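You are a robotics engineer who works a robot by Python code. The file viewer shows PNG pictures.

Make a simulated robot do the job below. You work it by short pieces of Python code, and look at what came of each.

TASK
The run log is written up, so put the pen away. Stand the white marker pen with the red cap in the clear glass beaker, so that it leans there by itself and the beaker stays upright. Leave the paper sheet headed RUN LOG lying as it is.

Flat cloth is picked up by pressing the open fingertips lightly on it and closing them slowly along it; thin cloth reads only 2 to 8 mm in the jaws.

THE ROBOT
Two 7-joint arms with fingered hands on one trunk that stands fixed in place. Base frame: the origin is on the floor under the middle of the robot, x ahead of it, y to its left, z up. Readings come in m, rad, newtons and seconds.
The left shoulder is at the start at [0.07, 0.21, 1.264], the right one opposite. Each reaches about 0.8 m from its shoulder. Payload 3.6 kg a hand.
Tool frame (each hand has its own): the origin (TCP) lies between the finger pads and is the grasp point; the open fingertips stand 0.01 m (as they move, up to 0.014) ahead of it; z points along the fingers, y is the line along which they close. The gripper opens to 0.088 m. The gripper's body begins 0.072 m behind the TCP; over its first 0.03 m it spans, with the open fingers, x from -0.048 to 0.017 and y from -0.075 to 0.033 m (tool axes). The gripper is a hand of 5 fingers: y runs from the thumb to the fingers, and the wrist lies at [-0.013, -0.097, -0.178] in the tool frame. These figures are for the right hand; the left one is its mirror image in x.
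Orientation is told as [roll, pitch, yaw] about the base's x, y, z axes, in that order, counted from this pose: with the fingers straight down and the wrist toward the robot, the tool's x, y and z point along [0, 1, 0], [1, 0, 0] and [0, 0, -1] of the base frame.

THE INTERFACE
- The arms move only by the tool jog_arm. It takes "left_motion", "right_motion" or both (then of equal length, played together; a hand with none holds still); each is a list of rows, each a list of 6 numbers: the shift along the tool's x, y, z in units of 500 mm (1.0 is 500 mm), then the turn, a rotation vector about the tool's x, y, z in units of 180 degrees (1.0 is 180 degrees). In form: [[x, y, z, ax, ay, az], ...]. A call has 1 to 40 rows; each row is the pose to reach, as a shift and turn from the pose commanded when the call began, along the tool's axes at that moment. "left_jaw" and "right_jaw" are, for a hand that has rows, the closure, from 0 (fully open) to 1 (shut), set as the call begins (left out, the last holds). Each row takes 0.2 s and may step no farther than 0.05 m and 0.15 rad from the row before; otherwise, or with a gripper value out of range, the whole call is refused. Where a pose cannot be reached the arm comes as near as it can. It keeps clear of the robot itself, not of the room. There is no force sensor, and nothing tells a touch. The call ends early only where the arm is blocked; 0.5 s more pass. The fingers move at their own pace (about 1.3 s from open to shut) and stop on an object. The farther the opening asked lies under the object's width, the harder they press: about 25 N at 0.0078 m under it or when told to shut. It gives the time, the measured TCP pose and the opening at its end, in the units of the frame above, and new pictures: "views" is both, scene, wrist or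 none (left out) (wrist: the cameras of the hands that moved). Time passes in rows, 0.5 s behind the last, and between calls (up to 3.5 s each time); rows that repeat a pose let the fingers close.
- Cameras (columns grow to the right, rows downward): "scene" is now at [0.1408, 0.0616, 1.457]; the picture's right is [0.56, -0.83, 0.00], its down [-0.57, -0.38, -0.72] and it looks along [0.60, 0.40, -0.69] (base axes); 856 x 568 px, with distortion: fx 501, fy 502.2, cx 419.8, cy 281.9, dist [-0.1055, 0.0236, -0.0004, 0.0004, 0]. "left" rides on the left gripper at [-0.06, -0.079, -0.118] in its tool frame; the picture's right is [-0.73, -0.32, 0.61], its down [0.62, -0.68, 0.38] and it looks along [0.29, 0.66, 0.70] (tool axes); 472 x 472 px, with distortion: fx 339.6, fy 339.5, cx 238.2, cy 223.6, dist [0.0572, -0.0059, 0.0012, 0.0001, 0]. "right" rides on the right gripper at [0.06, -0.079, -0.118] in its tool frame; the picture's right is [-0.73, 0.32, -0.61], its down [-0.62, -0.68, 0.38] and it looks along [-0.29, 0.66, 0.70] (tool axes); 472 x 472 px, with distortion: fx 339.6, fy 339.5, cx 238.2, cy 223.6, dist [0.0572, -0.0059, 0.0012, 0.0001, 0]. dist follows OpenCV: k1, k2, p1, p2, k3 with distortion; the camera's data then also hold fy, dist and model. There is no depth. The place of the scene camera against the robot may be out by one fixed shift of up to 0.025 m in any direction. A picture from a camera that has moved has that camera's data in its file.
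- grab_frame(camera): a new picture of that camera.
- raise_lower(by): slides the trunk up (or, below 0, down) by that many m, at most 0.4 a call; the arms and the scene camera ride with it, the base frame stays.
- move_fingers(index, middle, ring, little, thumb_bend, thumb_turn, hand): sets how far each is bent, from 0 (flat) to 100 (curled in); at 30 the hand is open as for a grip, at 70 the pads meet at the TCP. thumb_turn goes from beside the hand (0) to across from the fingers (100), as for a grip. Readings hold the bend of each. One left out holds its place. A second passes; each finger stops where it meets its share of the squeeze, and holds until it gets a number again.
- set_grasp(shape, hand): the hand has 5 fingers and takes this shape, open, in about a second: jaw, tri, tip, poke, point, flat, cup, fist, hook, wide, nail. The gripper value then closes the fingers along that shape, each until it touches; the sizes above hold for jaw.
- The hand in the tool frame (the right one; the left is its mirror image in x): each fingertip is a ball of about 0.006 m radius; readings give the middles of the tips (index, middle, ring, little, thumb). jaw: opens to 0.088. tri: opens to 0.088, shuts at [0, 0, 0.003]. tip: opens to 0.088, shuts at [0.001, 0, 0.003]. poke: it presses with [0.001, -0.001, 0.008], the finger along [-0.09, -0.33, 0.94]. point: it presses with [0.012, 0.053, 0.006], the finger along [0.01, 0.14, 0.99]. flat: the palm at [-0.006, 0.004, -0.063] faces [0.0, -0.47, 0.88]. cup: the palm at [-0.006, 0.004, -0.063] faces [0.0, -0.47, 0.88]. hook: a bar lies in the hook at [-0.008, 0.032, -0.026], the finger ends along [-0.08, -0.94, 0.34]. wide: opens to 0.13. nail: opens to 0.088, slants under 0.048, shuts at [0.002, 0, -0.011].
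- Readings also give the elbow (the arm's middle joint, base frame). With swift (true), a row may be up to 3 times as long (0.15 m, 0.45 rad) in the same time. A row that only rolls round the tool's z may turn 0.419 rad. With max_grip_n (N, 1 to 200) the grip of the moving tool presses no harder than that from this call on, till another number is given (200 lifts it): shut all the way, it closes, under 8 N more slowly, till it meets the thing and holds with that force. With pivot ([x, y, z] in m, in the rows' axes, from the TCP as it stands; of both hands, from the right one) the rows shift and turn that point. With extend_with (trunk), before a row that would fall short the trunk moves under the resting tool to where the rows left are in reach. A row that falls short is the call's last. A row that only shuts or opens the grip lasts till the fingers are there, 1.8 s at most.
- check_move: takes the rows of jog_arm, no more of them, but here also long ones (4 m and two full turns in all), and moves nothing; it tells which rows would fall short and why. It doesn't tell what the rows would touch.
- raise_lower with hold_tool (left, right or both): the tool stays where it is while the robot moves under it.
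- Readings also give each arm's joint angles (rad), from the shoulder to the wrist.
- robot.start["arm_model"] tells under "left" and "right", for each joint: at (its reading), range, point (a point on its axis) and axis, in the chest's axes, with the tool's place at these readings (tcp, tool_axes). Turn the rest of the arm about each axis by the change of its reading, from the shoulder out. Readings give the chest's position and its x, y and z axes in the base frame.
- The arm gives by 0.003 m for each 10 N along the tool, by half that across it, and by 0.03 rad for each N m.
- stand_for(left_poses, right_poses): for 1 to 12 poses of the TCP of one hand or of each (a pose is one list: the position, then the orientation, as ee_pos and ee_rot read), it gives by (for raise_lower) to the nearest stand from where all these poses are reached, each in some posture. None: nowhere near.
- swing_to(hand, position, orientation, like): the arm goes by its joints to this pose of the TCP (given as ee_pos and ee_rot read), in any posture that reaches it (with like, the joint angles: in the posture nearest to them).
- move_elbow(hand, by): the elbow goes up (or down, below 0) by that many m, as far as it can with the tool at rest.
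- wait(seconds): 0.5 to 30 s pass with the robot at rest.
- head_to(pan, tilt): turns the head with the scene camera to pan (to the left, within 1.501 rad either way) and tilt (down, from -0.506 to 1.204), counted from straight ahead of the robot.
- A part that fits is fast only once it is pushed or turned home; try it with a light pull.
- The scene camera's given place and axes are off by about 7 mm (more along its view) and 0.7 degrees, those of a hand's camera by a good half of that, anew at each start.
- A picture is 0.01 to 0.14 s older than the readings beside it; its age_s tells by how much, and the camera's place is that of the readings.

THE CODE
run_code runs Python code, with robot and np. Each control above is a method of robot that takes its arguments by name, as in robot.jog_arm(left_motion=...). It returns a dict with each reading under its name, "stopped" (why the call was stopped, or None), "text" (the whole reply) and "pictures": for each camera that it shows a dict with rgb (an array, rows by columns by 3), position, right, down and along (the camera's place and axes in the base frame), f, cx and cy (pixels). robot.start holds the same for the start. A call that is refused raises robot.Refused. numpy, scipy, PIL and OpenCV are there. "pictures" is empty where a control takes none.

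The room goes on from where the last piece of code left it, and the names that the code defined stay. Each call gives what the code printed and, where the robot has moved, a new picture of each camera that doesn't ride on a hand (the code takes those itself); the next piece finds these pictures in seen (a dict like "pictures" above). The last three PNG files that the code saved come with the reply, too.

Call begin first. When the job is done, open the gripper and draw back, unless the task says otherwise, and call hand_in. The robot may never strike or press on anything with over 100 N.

Request:
begin()

```text
The code runs in /workdir/runs/start0.
t: 0.0
left_ee_pos: [0.3715, 0.3925, 1.3155]
left_ee_rot: [-0.004, 0.001, -0.001]
left_gripper_width: 0.088
left_shape: jaw
left_bend: [30.0, 30.0, 30.0, 30.0, 30.0, 97.0]
left_fingertips: [[-0.005, 0.0492, 0.0016], [0.0086, 0.0498, 0.0024], [0.0227, 0.0501, 0.0002], [0.0359, 0.0485, -0.0168], [0.0001, -0.0494, 0.0006]]
left_joint angles: [0.654, 1.941, -0.047, 2.037, 1.888, -1.375, 0.424]
left_elbow: [0.0247, 0.4946, 1.3688]
right_ee_pos: [0.4086, 0.0401, 1.3414]
right_ee_rot: [-0.001, 0.002, -0.001]
right_gripper_width: 0.0875
right_shape: jaw
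right_bend: [30.0, 30.0, 30.0, 30.0, 30.0, 97.0]
right_fingertips: [[0.005, 0.0493, 0.0016], [-0.0091, 0.0501, 0.0034], [-0.0224, 0.0502, 0.0005], [-0.0362, 0.0474, -0.0155], [-0.0006, -0.0498, 0.0012]]
right_joint angles: [2.557, 0.251, -1.758, 1.778, -1.265, 1.41, -1.67]
right_elbow: [0.2408, -0.2593, 1.5177]
trunk travel left (down, up): [-0.8, 0.14]
chest position: [0.0018, 0.0035, 1.2642]
chest axes: [[1.0, -0.0002, -0.0016], [0.0002, 1.0, -0.0015], [0.0016, 0.0015, 1.0]]
head pan, tilt: [0.592, 0.759]
at 0 s; pictures: scene
```

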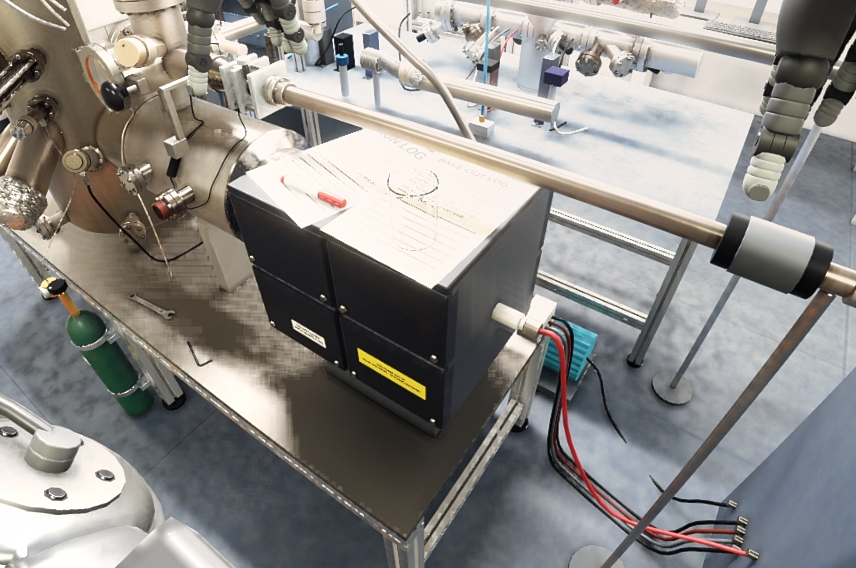

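```python
import numpy as np, cv2, json
from PIL import Image
print(robot.start.keys())
print(robot.start['arm_model'])
s=robot.grab_frame(camera='scene'); 
print(s.keys())
p=s['pictures']['scene']; print({k:v for k,v in p.items() if k!='rgb'})
im=Image.fromarray(p['rgb']).crop((220,100,580,320)).resize((1440,880),Image.LANCZOS); im.save('a.png')
for c in ['left','right']:
    q=robot.grab_frame(camera=c)['pictures'][c]
    print({k:v for k,v in q.items() if k!='rgb'})
    Image.fromarray(q['rgb']).resize((944,944),Image.LANCZOS).save(c+'.png')
```

```text
dict_keys(['stopped', 'text', 't', 'left_ee_pos', 'left_ee_rot', 'left_gripper_width', 'left_shape', 'left_bend', 'left_fingertips', 'left_joint angles', 'left_elbow', 'right_ee_pos', 'right_ee_rot', 'right_gripper_width', 'right_shape', 'right_bend', 'right_fingertips', 'right_joint angles', 'right_elbow', 'trunk travel left (down, up)', 'chest position', 'chest axes', 'head pan, tilt', 'pictures', 'arm_model'])
{'left': {'at': [0.65467, 1.94116, -0.04765, 2.03715, 1.88897, -1.3748, 0.42377], 'range': [[-1.15192, 2.96706], [-0.40143, 2.56563], [-2.56563, 2.56563], [0.03491, 2.51327], [-2.86234, 2.86234], [-1.41372, 1.41372], [-3.00197, 3.00197]], 'point': [[0.068, 0.1404, 0.0005], [0.068, 0.2084, 0.0006], [0.0477, 0.2941, 0.0271], [0.0241, 0.4947, 0.1057], [0.1064, 0.4814, 0.1564], [0.2709, 0.4014, 0.2324], [0.3041, 0.4015, 0.1885]], 'axis': [[0.0, -1.0, -0.0015], [0.7923, -0.0009, 0.6101], [0.2209, -0.9317, -0.2882], [0.5304, 0.3628, -0.7662], [-0.8304, 0.4043, -0.3834], [-0.328, -0.911, -0.25], [-0.6035, -0.0015, 0.7974]], 'slides': [False, False, False, False, False, False, False], 'tcp': [0.3681, 0.3891, 0.0547], 'tool_axes': [[0.0002, 1.0, 0.0021], [1.0, -0.0002, 0.0021], [0.0021, 0.0021, -1.0]]}, 'right': {'at':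 [2.55708, 0.25115, -1.7579, 1.77867, -1.26536, 1.41023, -1.66941], 'range': [[-1.15192, 2.96706], [-0.40143, 2.56563], [-2.56563, 2.56563], [0.03491, 2.51327], [-2.86234, 2.86234], [-1.41372, 1.41372], [-3.00197, 3.00197]], 'point': [[0.068, -0.1443, 0.0], [0.068, -0.2122, -0.0001], [0.1171, -0.2352, 0.0743], [0.24, -0.2611, 0.2509], [0.2731, -0.171, 0.2684], [0.3075, 0.0236, 0.2553], [0.3406, 0.0238, 0.2114]], 'axis': [[0.0, -1.0, -0.0015], [0.8349, 0.0008, -0.5505], [0.5332, -0.2498, 0.8083], [-0.7948, 0.1792, 0.5797], [0.1735, 0.9826, -0.066], [-0.7936, 0.0998, -0.6002], [0.6034, 0.0027, -0.7974]], 'slides': [False, False, False, False, False, False, False], 'tcp': [0.4047, 0.0368, 0.0777], 'tool_axes': [[-0.0006, 1.0, 0.0029], [1.0, 0.0006, 0.002], [0.002, 0.0029, -1.0]]}}
dict_keys(['stopped', 'text', 'taken', 'pictures'])
{'position': array([0.1408, 0.0616, 1.457 ]), 'right': array([ 5.573e-01, -8.303e-01,  4.000e-04]), 'down': array([-0.5724, -0.3846, -0.7242]), 'along': array([ 0.6014,  0.4034, -0.6896]), 'f': 501.0, 'cx': 419.8, 'cy': 281.9, 'fy': 502.2, 'dist': array([-0.1055,  0.0236, -0.0004,  0.0004,  0.    ]), 'model': 'radial', 'age_s': 0.108}
{'position': array([0.2937, 0.334 , 1.4345]), 'right': array([-0.324 , -0.7262, -0.6063]), 'down': array([-0.6814,  0.6237, -0.3829]), 'along': array([ 0.6563,  0.2891, -0.697 ]), 'f': 339.6, 'cx': 238.2, 'cy': 223.6, 'fy': 339.5, 'dist': array([ 0.0572, -0.0059,  0.0012,  0.0001,  0.    ]), 'model': 'radial', 'age_s': 0.104}
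{'position': array([0.3294, 0.1006, 1.4602]), 'right': array([ 0.324 , -0.726 ,  0.6065]), 'down': array([-0.6815, -0.6238, -0.3827]), 'along': array([ 0.6562, -0.2894, -0.6969]), 'f': 339.6, 'cx': 238.2, 'cy': 223.6, 'fy': 339.5, 'dist': array([ 0.0572, -0.0059,  0.0012,  0.0001,  0.    ]), 'model': 'radial', 'age_s': 0.107}
at 0 s; pictures: a.png, left.png, right.png
```

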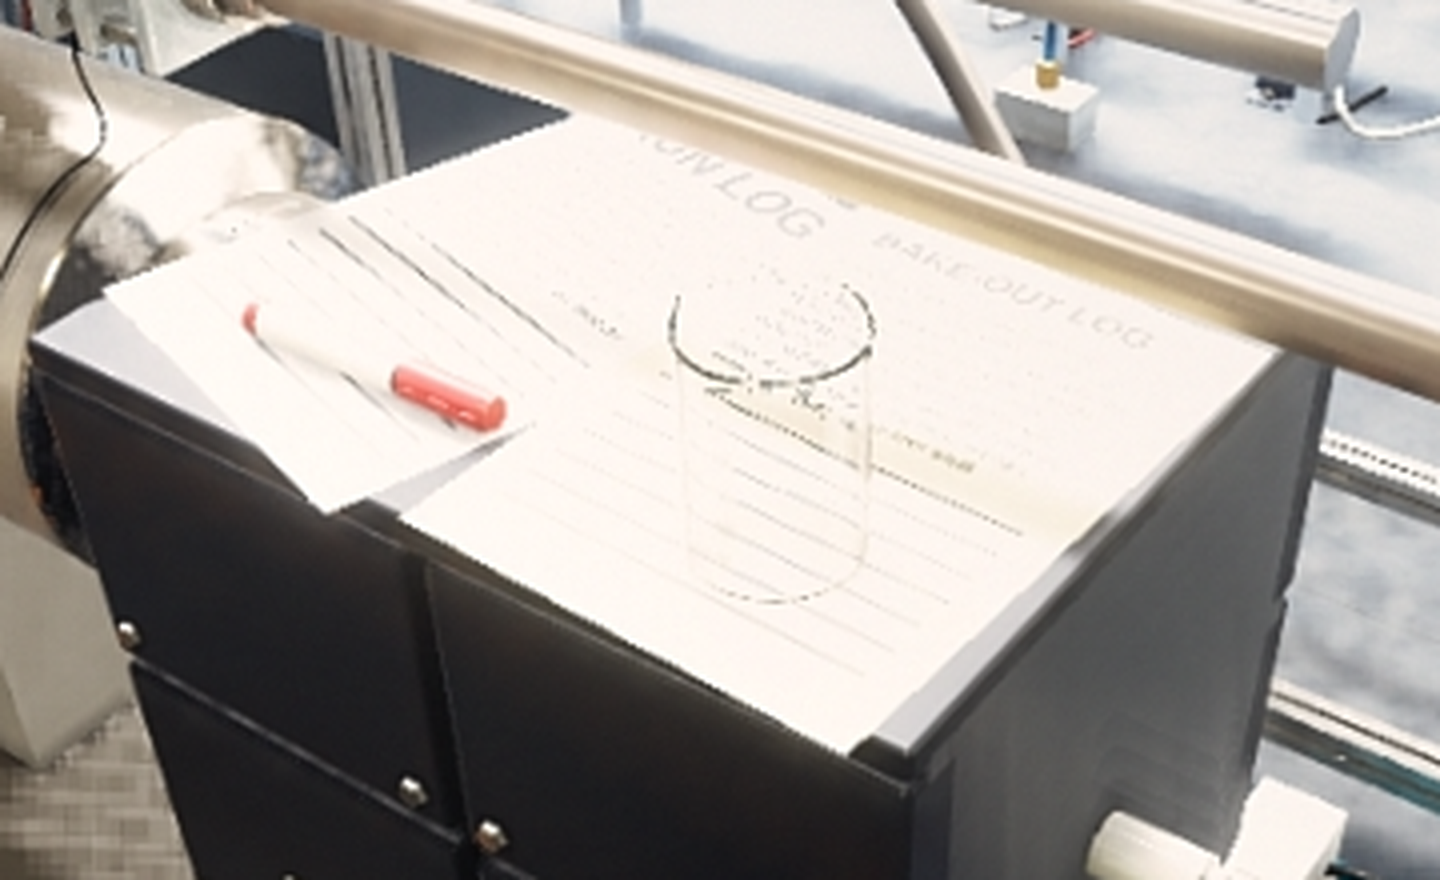

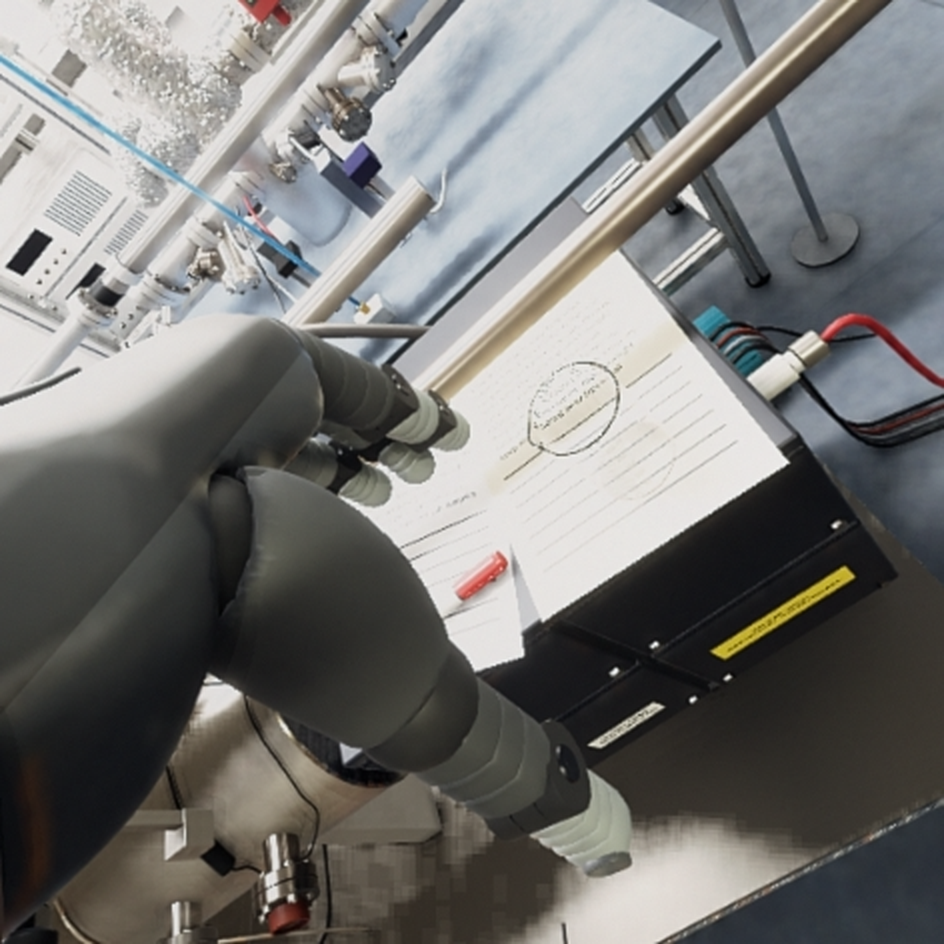

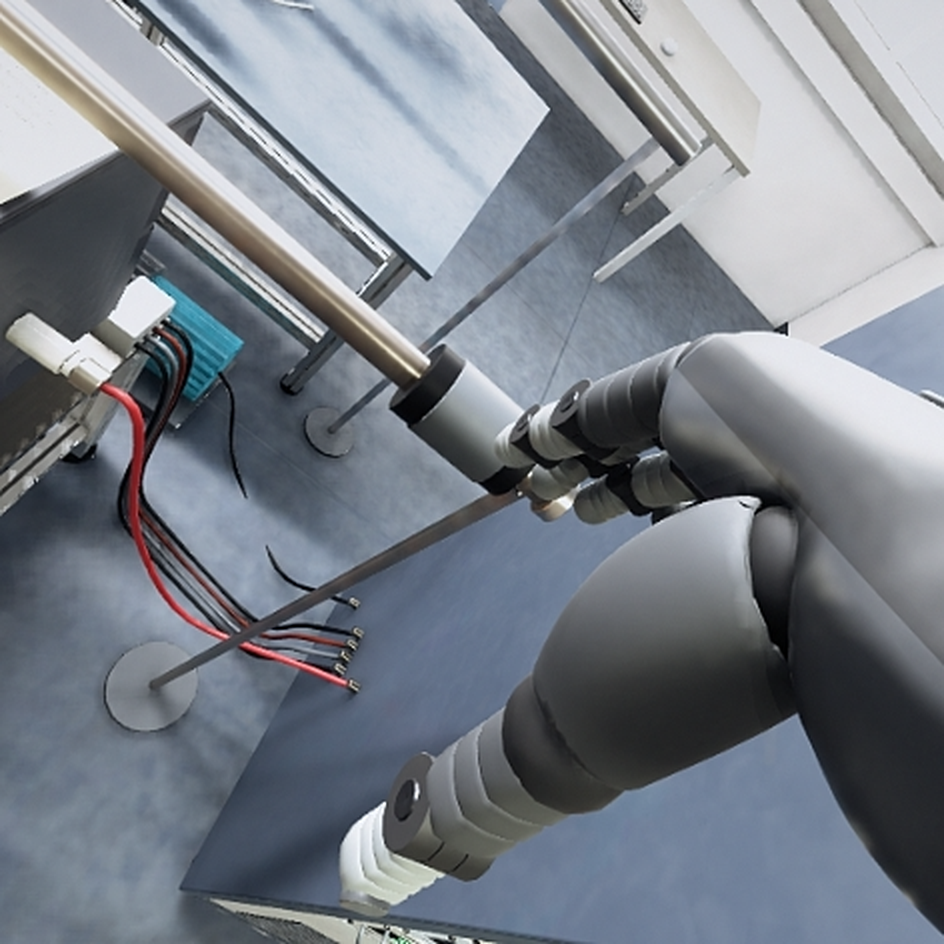

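```python
from scipy.spatial.transform import Rotation as Rot
def K(p): return np.array([[p['f'],0,p['cx']],[0,p.get('fy',p['f']),p['cy']],[0,0,1.]])
def Rc(p):
    M=np.array([p['right'],p['down'],p['along']],float).T
    u,_,vt=np.linalg.svd(M); return u@vt
def ray(p,u,v):
    x=cv2.undistortPointsIter(np.array([[[u,v]]],float),K(p),np.array(p['dist'],float),None,None,(3,100,1e-10))[0,0]
    d=Rc(p)@np.array([x[0],x[1],1.]); return np.array(p['position'],float),d/np.linalg.norm(d)
def proj(p,X):
    X=np.atleast_2d(np.array(X,float)); c=(X-np.array(p['position']))@Rc(p)
    return cv2.projectPoints(c,np.zeros(3),np.zeros(3),K(p),np.array(p['dist'],float))[0][:,0,:]
def tri(*obs):
    A=np.zeros((3,3));b=np.zeros(3);rs=[]
    for p,u,v in obs:
        o,d=ray(p,u,v);M=np.eye(3)-np.outer(d,d);A+=M;b+=M@o;rs.append((o,M))
    X=np.linalg.solve(A,b); return X,[round(float(np.linalg.norm(M@(X-o))),4) for o,M in rs]
def onz(p,u,v,z):
    o,d=ray(p,u,v); return o+d*(z-o[2])/d[2]
def crop(p,box,sc,name,gam=1):
    a=p['rgb']
    if gam!=1: a=(255*(a/255.)**gam).astype(np.uint8)
    im=Image.fromarray(a).crop(box); im=im.resize((int(im.width*sc),int(im.height*sc)),Image.BICUBIC); im.save(name)
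def grab(c): return robot.grab_frame(camera=c)['pictures'][c]
np.set_printoptions(precision=4,suppress=True)
S0=grab('scene');L0=grab('left');R0=grab('right')
def sa(x,y): return (S0,220+x/4-0.4,100+y/4-0.4)
def la(x,y): return (L0,x/2-.25,y/2-.25)
def ra(x,y): return (R0,x/2-.25,y/2-.25)
print('cap end',tri(sa(495,413),la(503,560)))
print('cap start',tri(sa(400,380),la(461,592)))
print('paper corner',tri(sa(330,514),la(523,657)))
print('paper2 corner',tri(sa(398,518),la(541,622)))
print('paper2 corner r',tri(sa(845,755),la(790,462)))
print('rim centre',tri(sa(772,328),la(574,408)))
print('screw',tri(sa(412,792),la(616,672)))
print('box corner', tri(sa(908,752),la(797,436)))
crop(L0,(200,130,420,350),5,'a.png',2)
crop(S0,(220,100,580,320),4,'b.png',3)
```

```text
cap end (array([0.5972, 0.5261, 1.0088]), [0.0148, 0.0148])
cap start (array([0.5961, 0.5731, 1.0087]), [0.0132, 0.0132])
paper corner (array([0.5218, 0.5444, 1.0026]), [0.0148, 0.0148])
paper2 corner (array([0.536 , 0.5214, 1.001 ]), [0.0134, 0.0134])
paper2 corner r (array([0.5261, 0.315 , 0.9972]), [0.0122, 0.0122])
rim centre (array([0.607 , 0.398 , 1.0849]), [0.0127, 0.0127])
screw (array([0.5343, 0.5415, 0.8474]), [0.0142, 0.0142])
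box corner (array([0.5407, 0.3003, 0.9939]), [0.0128, 0.0128])
at 0 s; pictures: a.png, b.png
```

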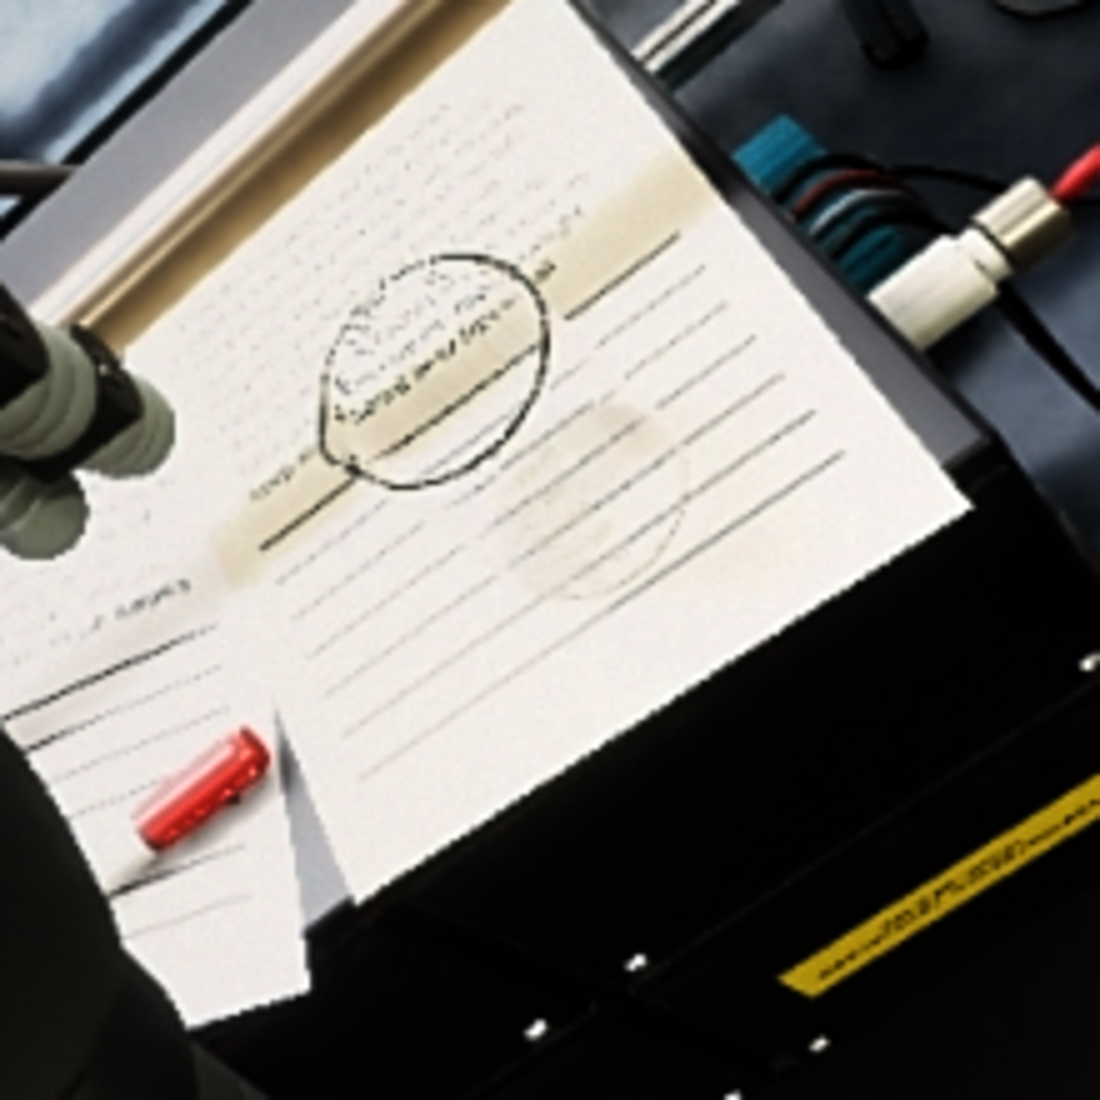

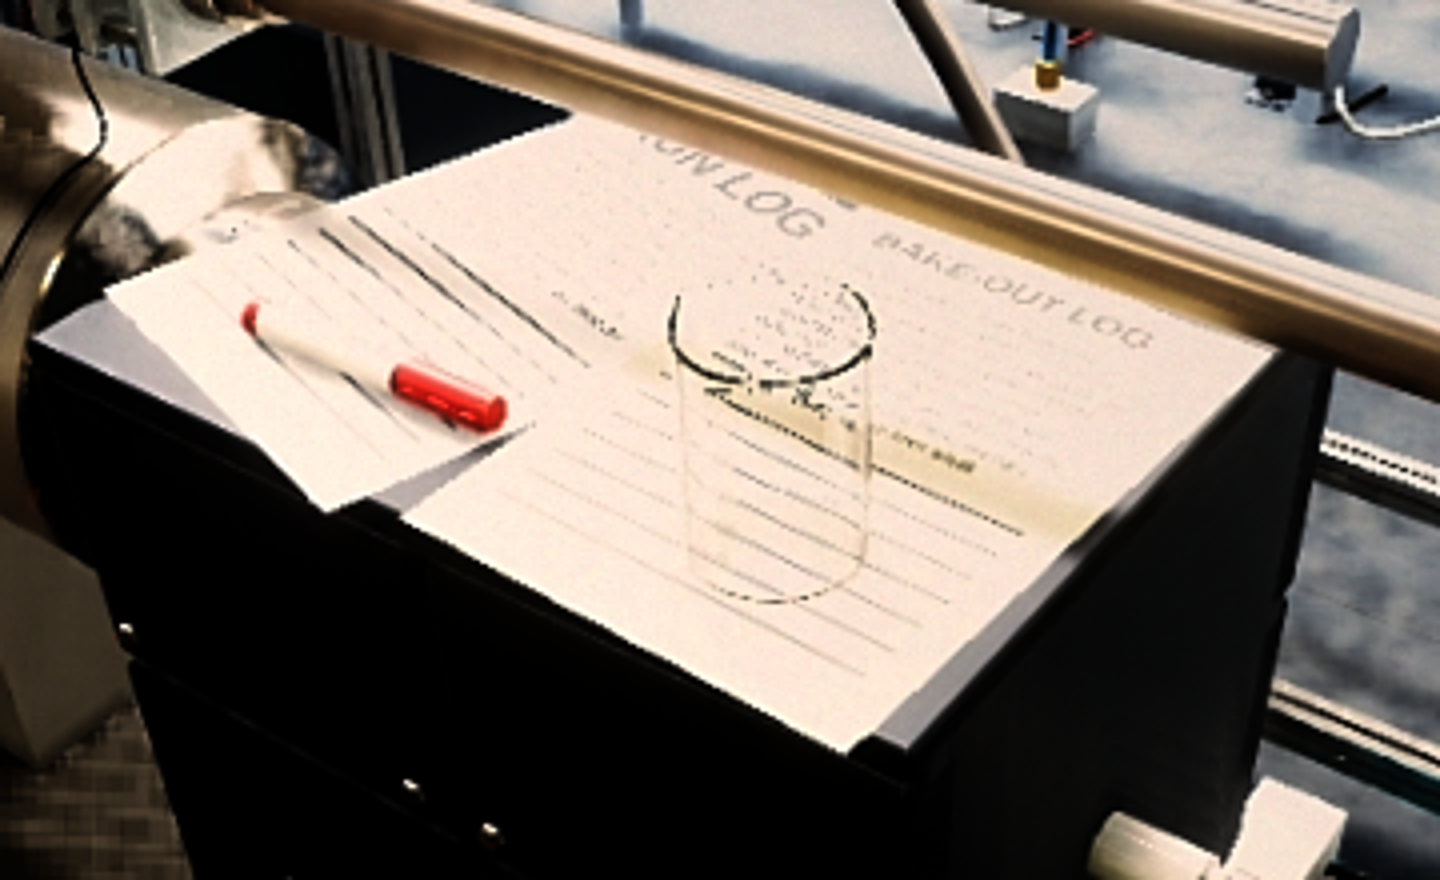

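```python
r=robot.head_to(pan=1.0,tilt=0.45); S1=r['pictures']['scene']; Image.fromarray(S1['rgb']).save('a.png')
r=robot.head_to(pan=0.2,tilt=0.45); S2=r['pictures']['scene']; Image.fromarray(S2['rgb']).save('b.png')
r=robot.head_to(pan=0.8,tilt=0.65); S3=r['pictures']['scene']
print(r['text'])
```

```text
t: 4.2
left_ee_pos: [0.3712, 0.3926, 1.3156]
left_ee_rot: [-0.004, 0.001, -0.001]
left_gripper_width: 0.088
left_shape: jaw
left_bend: [30.0, 30.0, 30.0, 30.0, 30.0, 97.0]
left_fingertips: [[-0.005, 0.0492, 0.0016], [0.0086, 0.0498, 0.0024], [0.0227, 0.0501, 0.0002], [0.0359, 0.0485, -0.0168], [0.0001, -0.0494, 0.0006]]
left_joint angles: [0.654, 1.941, -0.047, 2.035, 1.89, -1.375, 0.422]
left_elbow: [0.0247, 0.4946, 1.3688]
right_ee_pos: [0.4085, 0.0403, 1.3413]
right_ee_rot: [-0.003, 0.002, -0.001]
right_gripper_width: 0.0875
right_shape: jaw
right_bend: [30.0, 30.0, 30.0, 30.0, 30.0, 97.0]
right_fingertips: [[0.005, 0.0493, 0.0016], [-0.0091, 0.0501, 0.0034], [-0.0224, 0.0502, 0.0005], [-0.0362, 0.0474, -0.0155], [-0.0006, -0.0498, 0.0012]]
right_joint angles: [2.557, 0.25, -1.758, 1.777, -1.265, 1.412, -1.67]
right_elbow: [0.2434, -0.259, 1.5149]
trunk travel left (down, up): [-0.8, 0.14]
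chest position: [0.0018, 0.0035, 1.2642]
chest axes: [[1.0, 0.0, -0.0016], [0.0, 1.0, -0.0015], [0.0016, 0.0015, 1.0]]
head pan, tilt: [0.799, 0.651]
at 4 s; pictures: scene, a.png, b.png
```

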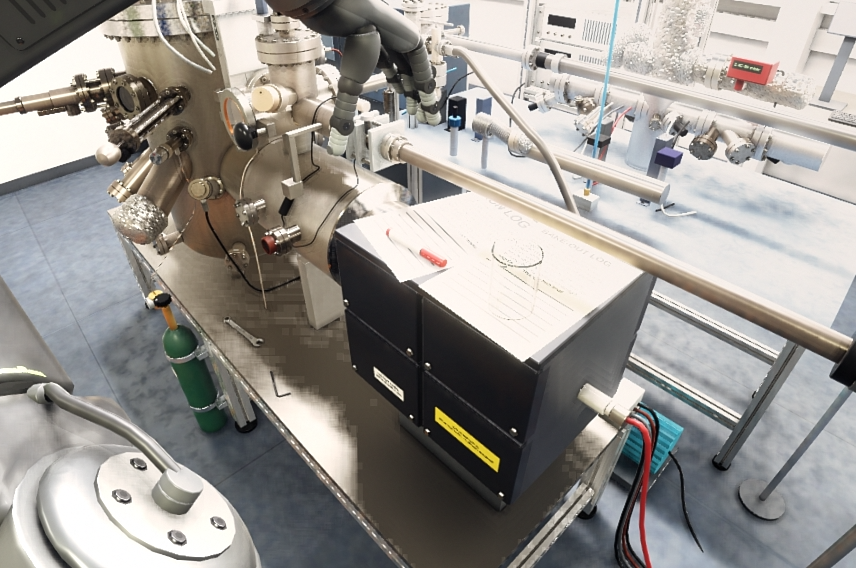

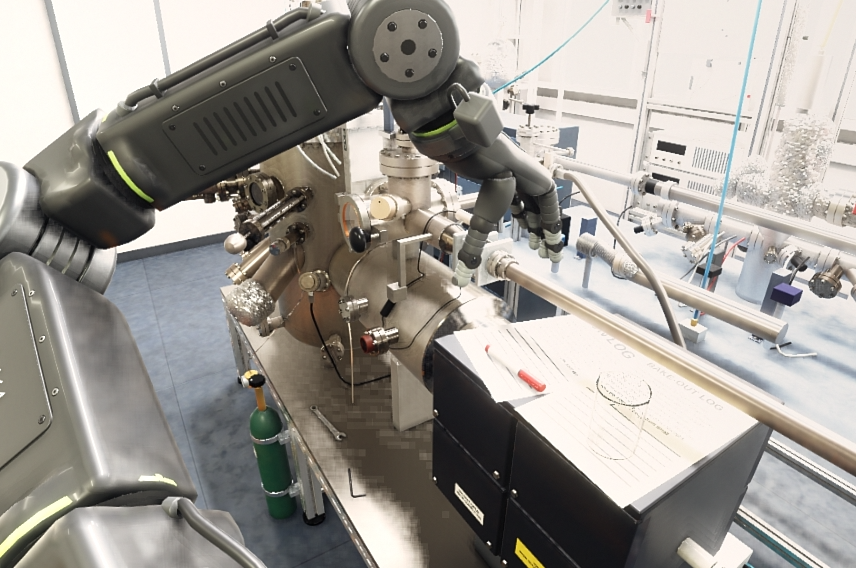

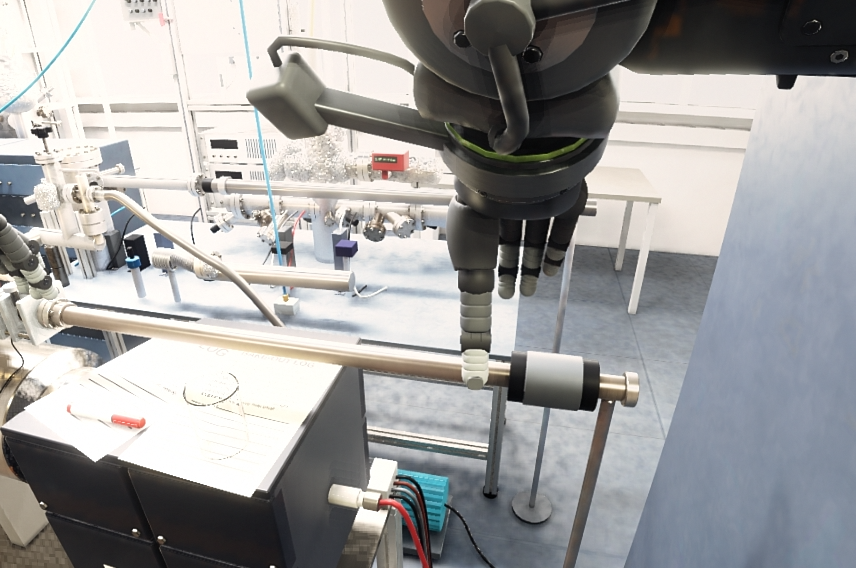

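```python
RD=np.array([[0,1,0],[1,0,0],[0,0,-1.]]).T
def rpy2R(rpy): return Rot.from_euler('xyz',rpy).as_matrix()@RD
def R2rpy(R): return Rot.from_matrix(R@RD.T).as_euler('xyz')
last=r
cmd={'left':(np.array([0.3715,0.3925,1.3155]),rpy2R([0,0,0])),'right':(np.array([0.4086,0.0401,1.3414]),rpy2R([0,0,0]))}
def meas(h='left',r=None):
    r=r or last
    return np.array(r[h+'_ee_pos']),rpy2R(r[h+'_ee_rot'])
def mkrows(h,wps,step=0.03,astep=0.1,base=None):
    p0,R0_=base or cmd[h]; rows=[]; pa,Ra=p0,R0_
    for pb,Rb in wps:
        pb=np.array(pb,float)
        rv=Rot.from_matrix(Ra.T@Rb).as_rotvec()
        n=max(1,int(np.ceil(max(np.linalg.norm(pb-pa)/step,np.linalg.norm(rv)/astep)-1e-9)))
        for i in range(1,n+1):
            t=i/n;p=pa+(pb-pa)*t;R=Ra@Rot.from_rotvec(rv*t).as_matrix()
            rows.append([float(x) for x in np.r_[R0_.T@(p-p0)/0.5,Rot.from_matrix(R0_.T@R).as_rotvec()/np.pi]])
        pa,Ra=pb,Rb
    return rows
def show(r,h='left'):
    print('t',r['t'],'stopped',r['stopped'],'pos',r[h+'_ee_pos'],'rot',r[h+'_ee_rot'],'w',r[h+'_gripper_width'],'q',r[h+'_joint angles'],'elbow',r[h+'_elbow'],'chest z',r['chest position'][2])
def move(wps,h='left',step=0.03,astep=0.1,jaw=None,**kw):
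    global last
    rows=mkrows(h,wps,step,astep)
    assert len(rows)<=40,len(rows)
    a={h+'_motion':rows}
    if jaw is not None: a[h+'_jaw']=jaw
    r=robot.jog_arm(**a,**kw); last=r
    cmd[h]=(np.array(wps[-1][0],float),wps[-1][1])
    show(r,h)
    pm,Rm=meas(h)
    e=pm-cmd[h][0]; ea=Rot.from_matrix(Rm@cmd[h][1].T).as_rotvec()
    print('  err',e,ea)
    if r['stopped'] or np.linalg.norm(e)>0.006:
        print(r['text']); cmd[h]=(pm,Rm)
    return r
def check(wps,h='left',step=0.15,astep=0.4):
    return robot.check_move(**{h+'_motion':mkrows(h,wps,step,astep)})
c=check([([0.42,0.58,1.30],rpy2R([0,0,0]))]); print(c['text'])
move([([0.42,0.58,1.30],rpy2R([0,0,0]))])
L1=grab('left'); crop(L1,(0,0,472,472),2,'a.png',1.5)
```

```text
every row is in reach
left fingertips at the last pose, as now bent (base frame): [[0.468, 0.574, 1.3], [0.469, 0.588, 1.299], [0.469, 0.602, 1.302], [0.467, 0.615, 1.318], [0.369, 0.579, 1.301]]
t 7.1 stopped None pos [0.4198, 0.5796, 1.3015] rot [-0.004, 0.001, -0.001] w 0.088 q [0.305, 1.997, -0.12, 1.347, 2.1, -1.227, -0.269] elbow [0.0598, 0.49, 1.3895] chest z 1.264
  err [-0.0002 -0.0004  0.0015] [-0.004  0.001 -0.001]
at 7 s; pictures: scene, a.png
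```

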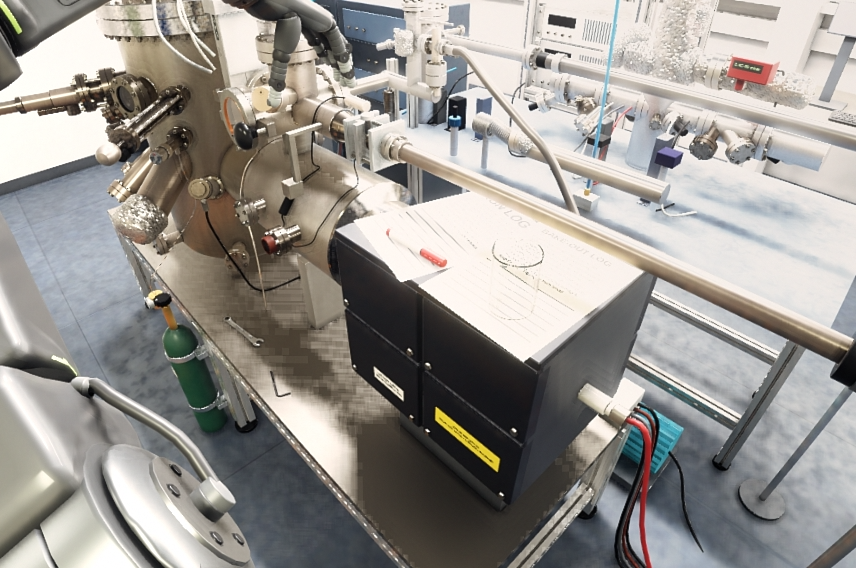

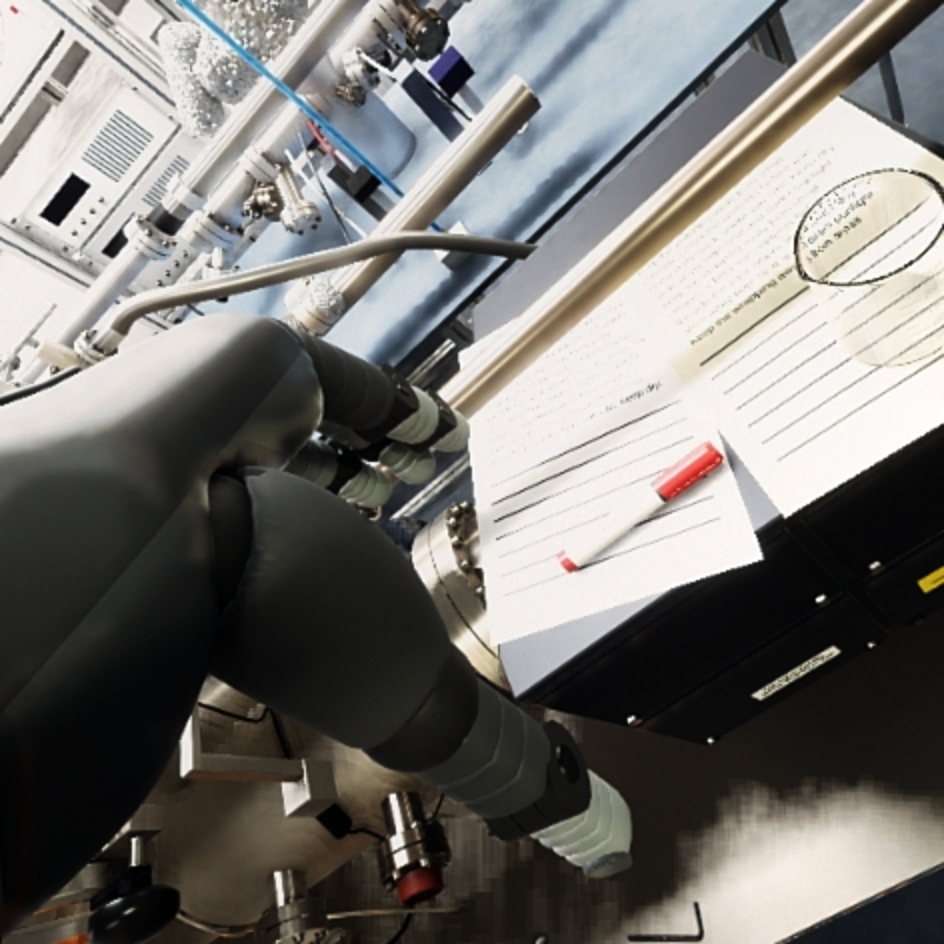

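```python
def ob(P,x,y,sc=2,x0=0,y0=0): return (P,x0+(x+.5)/sc-.5,y0+(y+.5)/sc-.5)
print('paper corner',tri(ob(L0,310,990,5,200,130),ob(L1,763,560)))
print('paper2 corner',tri(ob(L0,360,908,5,200,130),ob(L1,784,517)))
print('cap end',tri(ob(L0,258,745,5,200,130),ob(L1,714,452)))
print('cap start',tri(ob(L0,150,836,5,200,130),ob(L1,660,492)))
print('screw',tri(ob(L0,535,1029,5,200,130),ob(L1,821,598)))
print('screw',tri(ob(L0,635,962,5,200,130),ob(L1,875,566)))
print('rim',tri(ob(L0,437,372,5,200,130),ob(L1,871,227)))
move([([0.44,0.50,1.20],rpy2R([0,0,0]))])
L2=grab('left'); crop(L2,(0,0,472,472),2,'a.png',1.5)
```

```text
paper corner (array([0.5162, 0.558 , 0.9882]), [0.0002, 0.0002])
paper2 corner (array([0.5307, 0.5323, 0.9862]), [0.0011, 0.0011])
cap end (array([0.5963, 0.5397, 0.9903]), [0.0004, 0.0004])
cap start (array([0.588, 0.584, 1.002]), [0.0009, 0.0009])
screw (array([0.5275, 0.554 , 0.8376]), [0.0, 0.0])
screw (array([0.5277, 0.5086, 0.8356]), [0.0004, 0.0004])
rim (array([0.5934, 0.4027, 1.083 ]), [0.0002, 0.0002])
t 8.6 stopped None pos [0.4395, 0.499, 1.2028] rot [-0.002, 0.003, -0.001] w 0.088 q [0.433, 1.981, -0.4, 1.787, 1.909, -0.909, 0.058] elbow [0.0455, 0.4941, 1.3772] chest z 1.2637
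  err [-0.0005 -0.001   0.0028] [-0.002  0.003 -0.001]
at 9 s; pictures: scene, a.png
```

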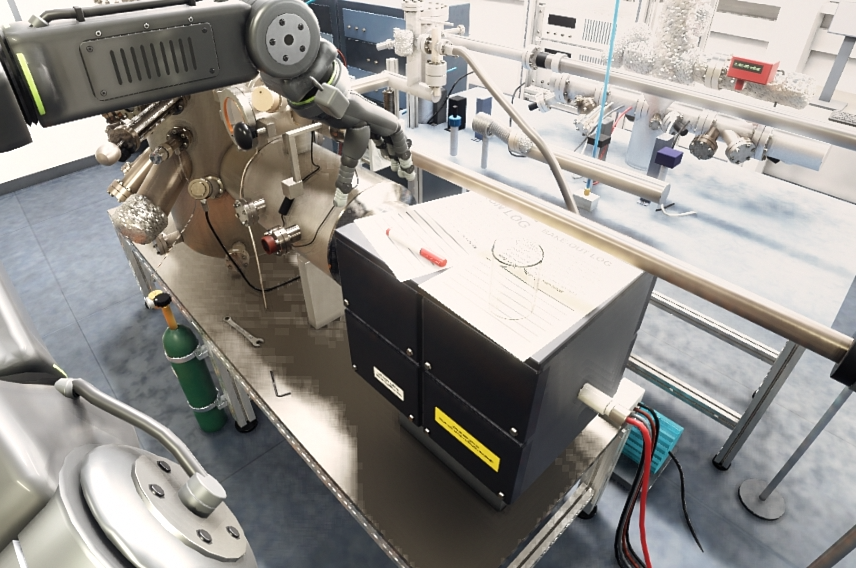

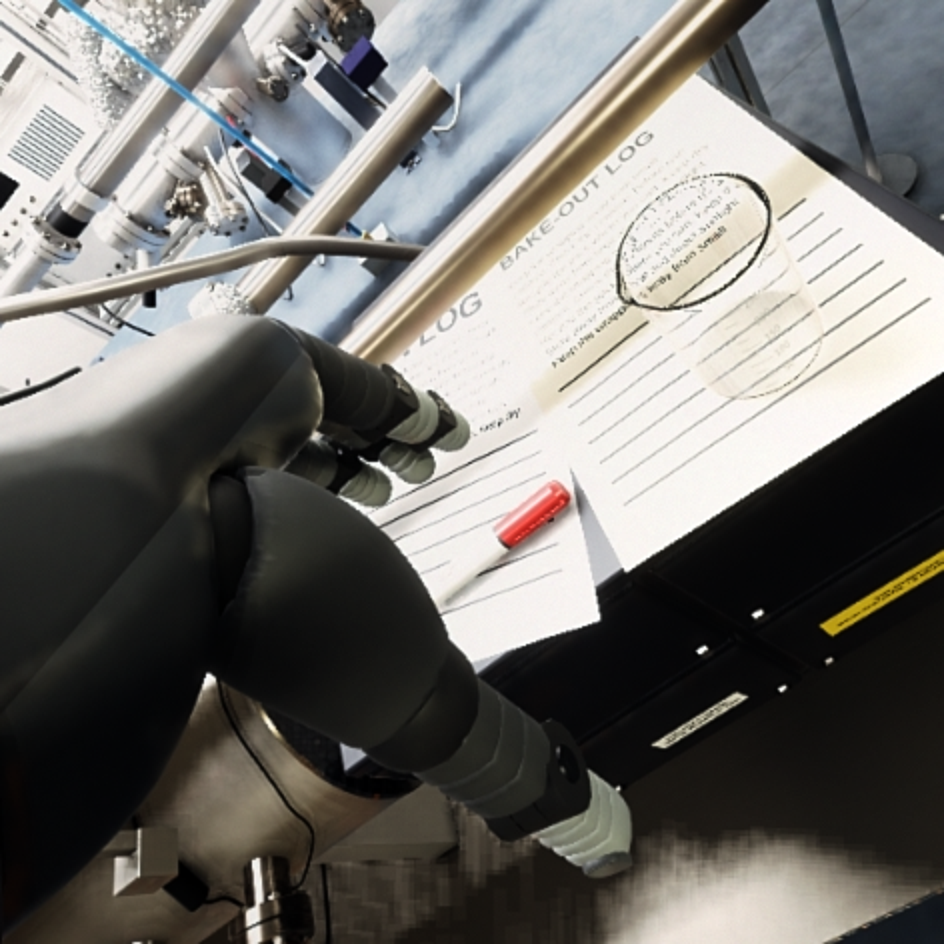

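```python
from scipy.optimize import least_squares
print('paper corner',tri(ob(L0,310,990,5,200,130),ob(L1,763,560),ob(L2,599,621)))
print('paper2 corner',tri(ob(L0,360,908,5,200,130),ob(L1,784,517),ob(L2,624,571)))
print('screw',tri(ob(L0,535,1029,5,200,130),ob(L1,821,598),ob(L2,702,650)))
print('cap end',tri(ob(L0,258,745,5,200,130),ob(L1,714,452),ob(L2,561,490)))
print('cap start',tri(ob(L0,150,836,5,200,130),ob(L1,660,492),ob(L2,503,538)))
# scene camera offset
pts=[(np.array([0.5162,0.558,0.9882]),sa(330,514)),(np.array([0.5307,0.5323,0.9862]),sa(398,518)),(np.array([0.5275,0.554,0.8376]),sa(412,792))]
for X,o in pts:
    oo,d=ray(*o); v=X-oo; print('scene miss',v-d*(v@d))
# rod
obs=[ob(L0,600,238),ob(L0,858,0),ob(L1,470,385),ob(L1,905,0),ob(L2,370,343),ob(L2,728,0),ob(R0,120,122),ob(R0,410,366)]
def f(x):
    a=np.array([x[0],0.4,x[1]]);u=np.array([x[2],1,x[3]]);u/=np.linalg.norm(u);o_=[]
    for o in obs:
        oo,d=ray(*o);n=np.cross(d,u);n/=np.linalg.norm(n);o_.append((oo-a)@n)
    return o_
s=least_squares(f,[0.7,1.1,0,0]);print(s.x,s.fun)
crop(S3,(180,60,500,300),4,'a.png',1.3)
crop(L2,(280,60,440,220),6,'b.png',2.5)
```

```text
paper corner (array([0.5165, 0.5578, 0.9872]), [0.0007, 0.0004, 0.001])
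paper2 corner (array([0.5311, 0.532 , 0.986 ]), [0.0015, 0.0008, 0.001])
screw (array([0.5274, 0.5535, 0.8369]), [0.0008, 0.0007, 0.0014])
cap end (array([0.5967, 0.5394, 0.99  ]), [0.0005, 0.0007, 0.0008])
cap start (array([0.5889, 0.5839, 1.0001]), [0.0013, 0.001, 0.0014])
scene miss [-0.025   0.0131 -0.0079]
scene miss [-0.023   0.0107 -0.0099]
scene miss [-0.0234  0.0147 -0.0041]
[ 0.6982  1.0905 -0.0076  0.0176] [-0.0001  0.0014  0.0019  0.0014 -0.0001 -0.0017 -0.0046  0.0017]
at 9 s; pictures: a.png, b.png
```

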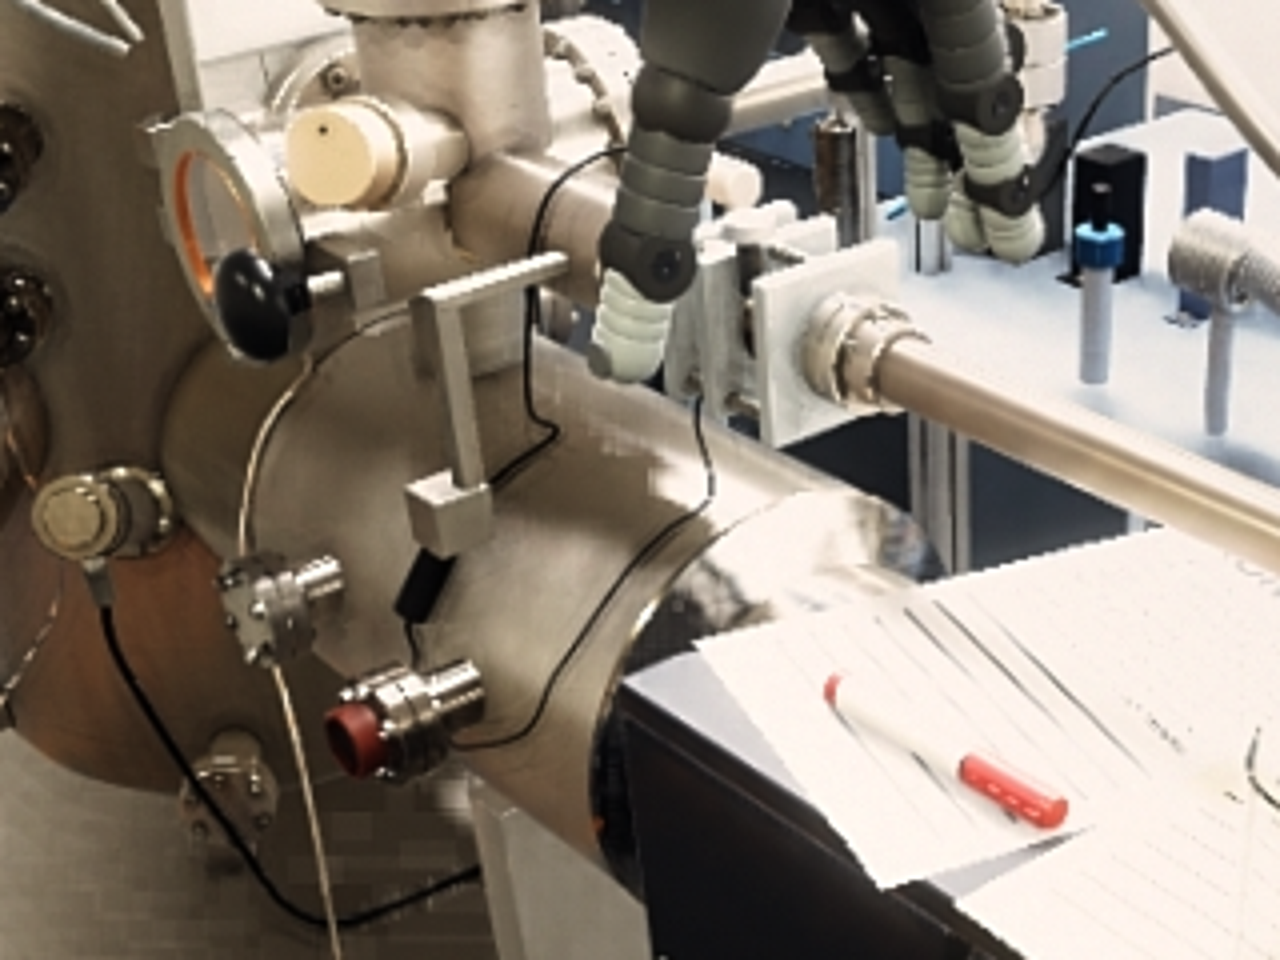

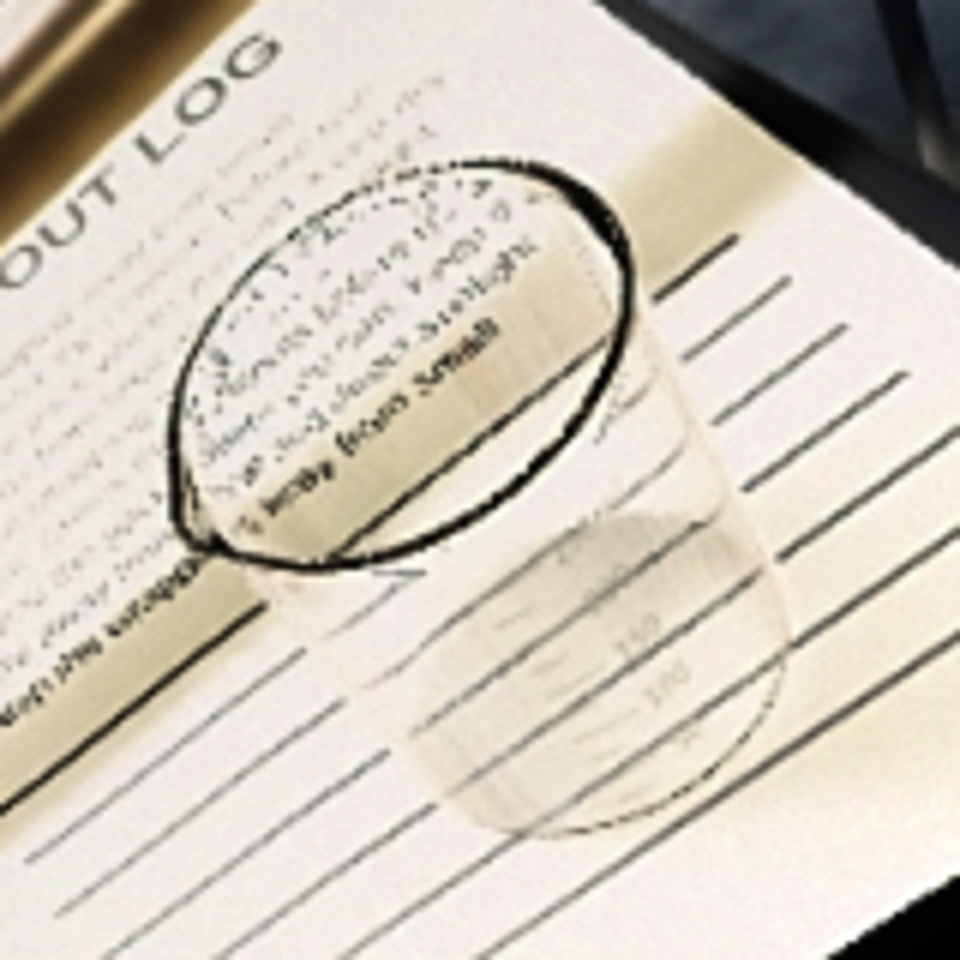

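```python
robot.head_to(pan=0.85,tilt=0.55)
ims=[]
for sh in ['nail','tip','tri']:
    r=robot.set_grasp(shape=sh,hand='left'); print(sh,'open',r['left_gripper_width'],r['left_bend'],r['left_fingertips'])
    for j in [0.6,0.8]:
        r=robot.jog_arm(left_motion=[[0]*6]*3,left_jaw=j); print(sh,j,r['left_gripper_width'],r['left_bend'],r['left_fingertips'])
    a=grab('scene')['rgb'][60:300,280:520]; b=grab('left')['rgb']
    ims.append(np.vstack([cv2.resize(a,(472,472),interpolation=cv2.INTER_CUBIC),b]))
last=r
Image.fromarray(np.hstack(ims)).save('a.png')
print(onz(L1,563/2,564/2,0.995),onz(L1,714/2,452/2,0.996))
```

```text
nail open 0.0881 [31.0, 90.0, 92.0, 92.0, 33.0, 97.0] [[0.0002, 0.049, 0.0018], [0.0077, -0.0025, -0.0359], [0.0207, -0.0058, -0.0424], [0.0303, -0.0078, -0.0458], [0.0001, -0.0494, 0.0006]]
nail 0.6 0.0358 [64.0, 93.0, 95.0, 96.0, 42.0, 100.0] [[-0.001, 0.0232, -0.0113], [0.0081, -0.0027, -0.0388], [0.0214, -0.0059, -0.0462], [0.0302, -0.0066, -0.0521], [-0.0006, -0.0241, -0.0116]]
nail 0.8 0.0179 [72.0, 93.0, 95.0, 96.0, 50.0, 100.0] [[-0.0023, 0.0152, -0.011], [0.006, -0.0036, -0.0394], [0.0214, -0.0059, -0.0462], [0.031, -0.0075, -0.0505], [-0.0023, -0.0157, -0.0115]]
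tip open 0.0795 [33.0, 93.0, 95.0, 96.0, 33.0, 96.0] [[0.0003, 0.0447, 0.0027], [0.006, -0.0036, -0.0394], [0.0214, -0.0059, -0.0462], [0.031, -0.0075, -0.0505], [-0.0011, -0.0488, 0.0024]]
tip 0.6 0.0346 [54.0, 93.0, 95.0, 97.0, 54.0, 100.0] [[-0.0004, 0.0228, 0.0035], [0.0071, -0.0037, -0.0393], [0.0215, -0.006, -0.0469], [0.0313, -0.0075, -0.0513], [0.0, -0.0248, 0.0017]]
tip 0.8 0.0164 [61.0, 93.0, 95.0, 96.0, 62.0, 100.0] [[-0.0002, 0.0142, 0.0033], [0.0071, -0.0037, -0.0393], [0.0207, -0.0067, -0.0464], [0.0302, -0.0067, -0.0511], [0.0001, -0.0152, 0.0018]]
tri open 0.085 [31.0, 33.0, 95.0, 96.0, 31.0, 98.0] [[-0.006, 0.0486, 0.0021], [0.0081, 0.0461, 0.0039], [0.0207, -0.0067, -0.0464], [0.0302, -0.0067, -0.0511], [0.0001, -0.049, 0.0029]]
tri 0.6 0.0343 [54.0, 54.0, 95.0, 96.0, 55.0, 100.0] [[-0.007, 0.0233, 0.0033], [0.007, 0.0239, 0.0029], [0.0207, -0.0067, -0.0464], [0.0302, -0.0067, -0.0511], [-0.0001, -0.0242, 0.0035]]
tri 0.8 0.0174 [62.0, 62.0, 95.0, 96.0, 62.0, 100.0] [[-0.0074, 0.0145, 0.003], [0.0069, 0.0147, 0.0034], [0.0211, -0.0057, -0.0473], [0.0313, -0.0068, -0.0523], [-0.0001, -0.0151, 0.0017]]
[0.593  0.6739 0.995 ] [0.592  0.5395 0.996 ]
at 23 s; pictures: scene, a.png
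```

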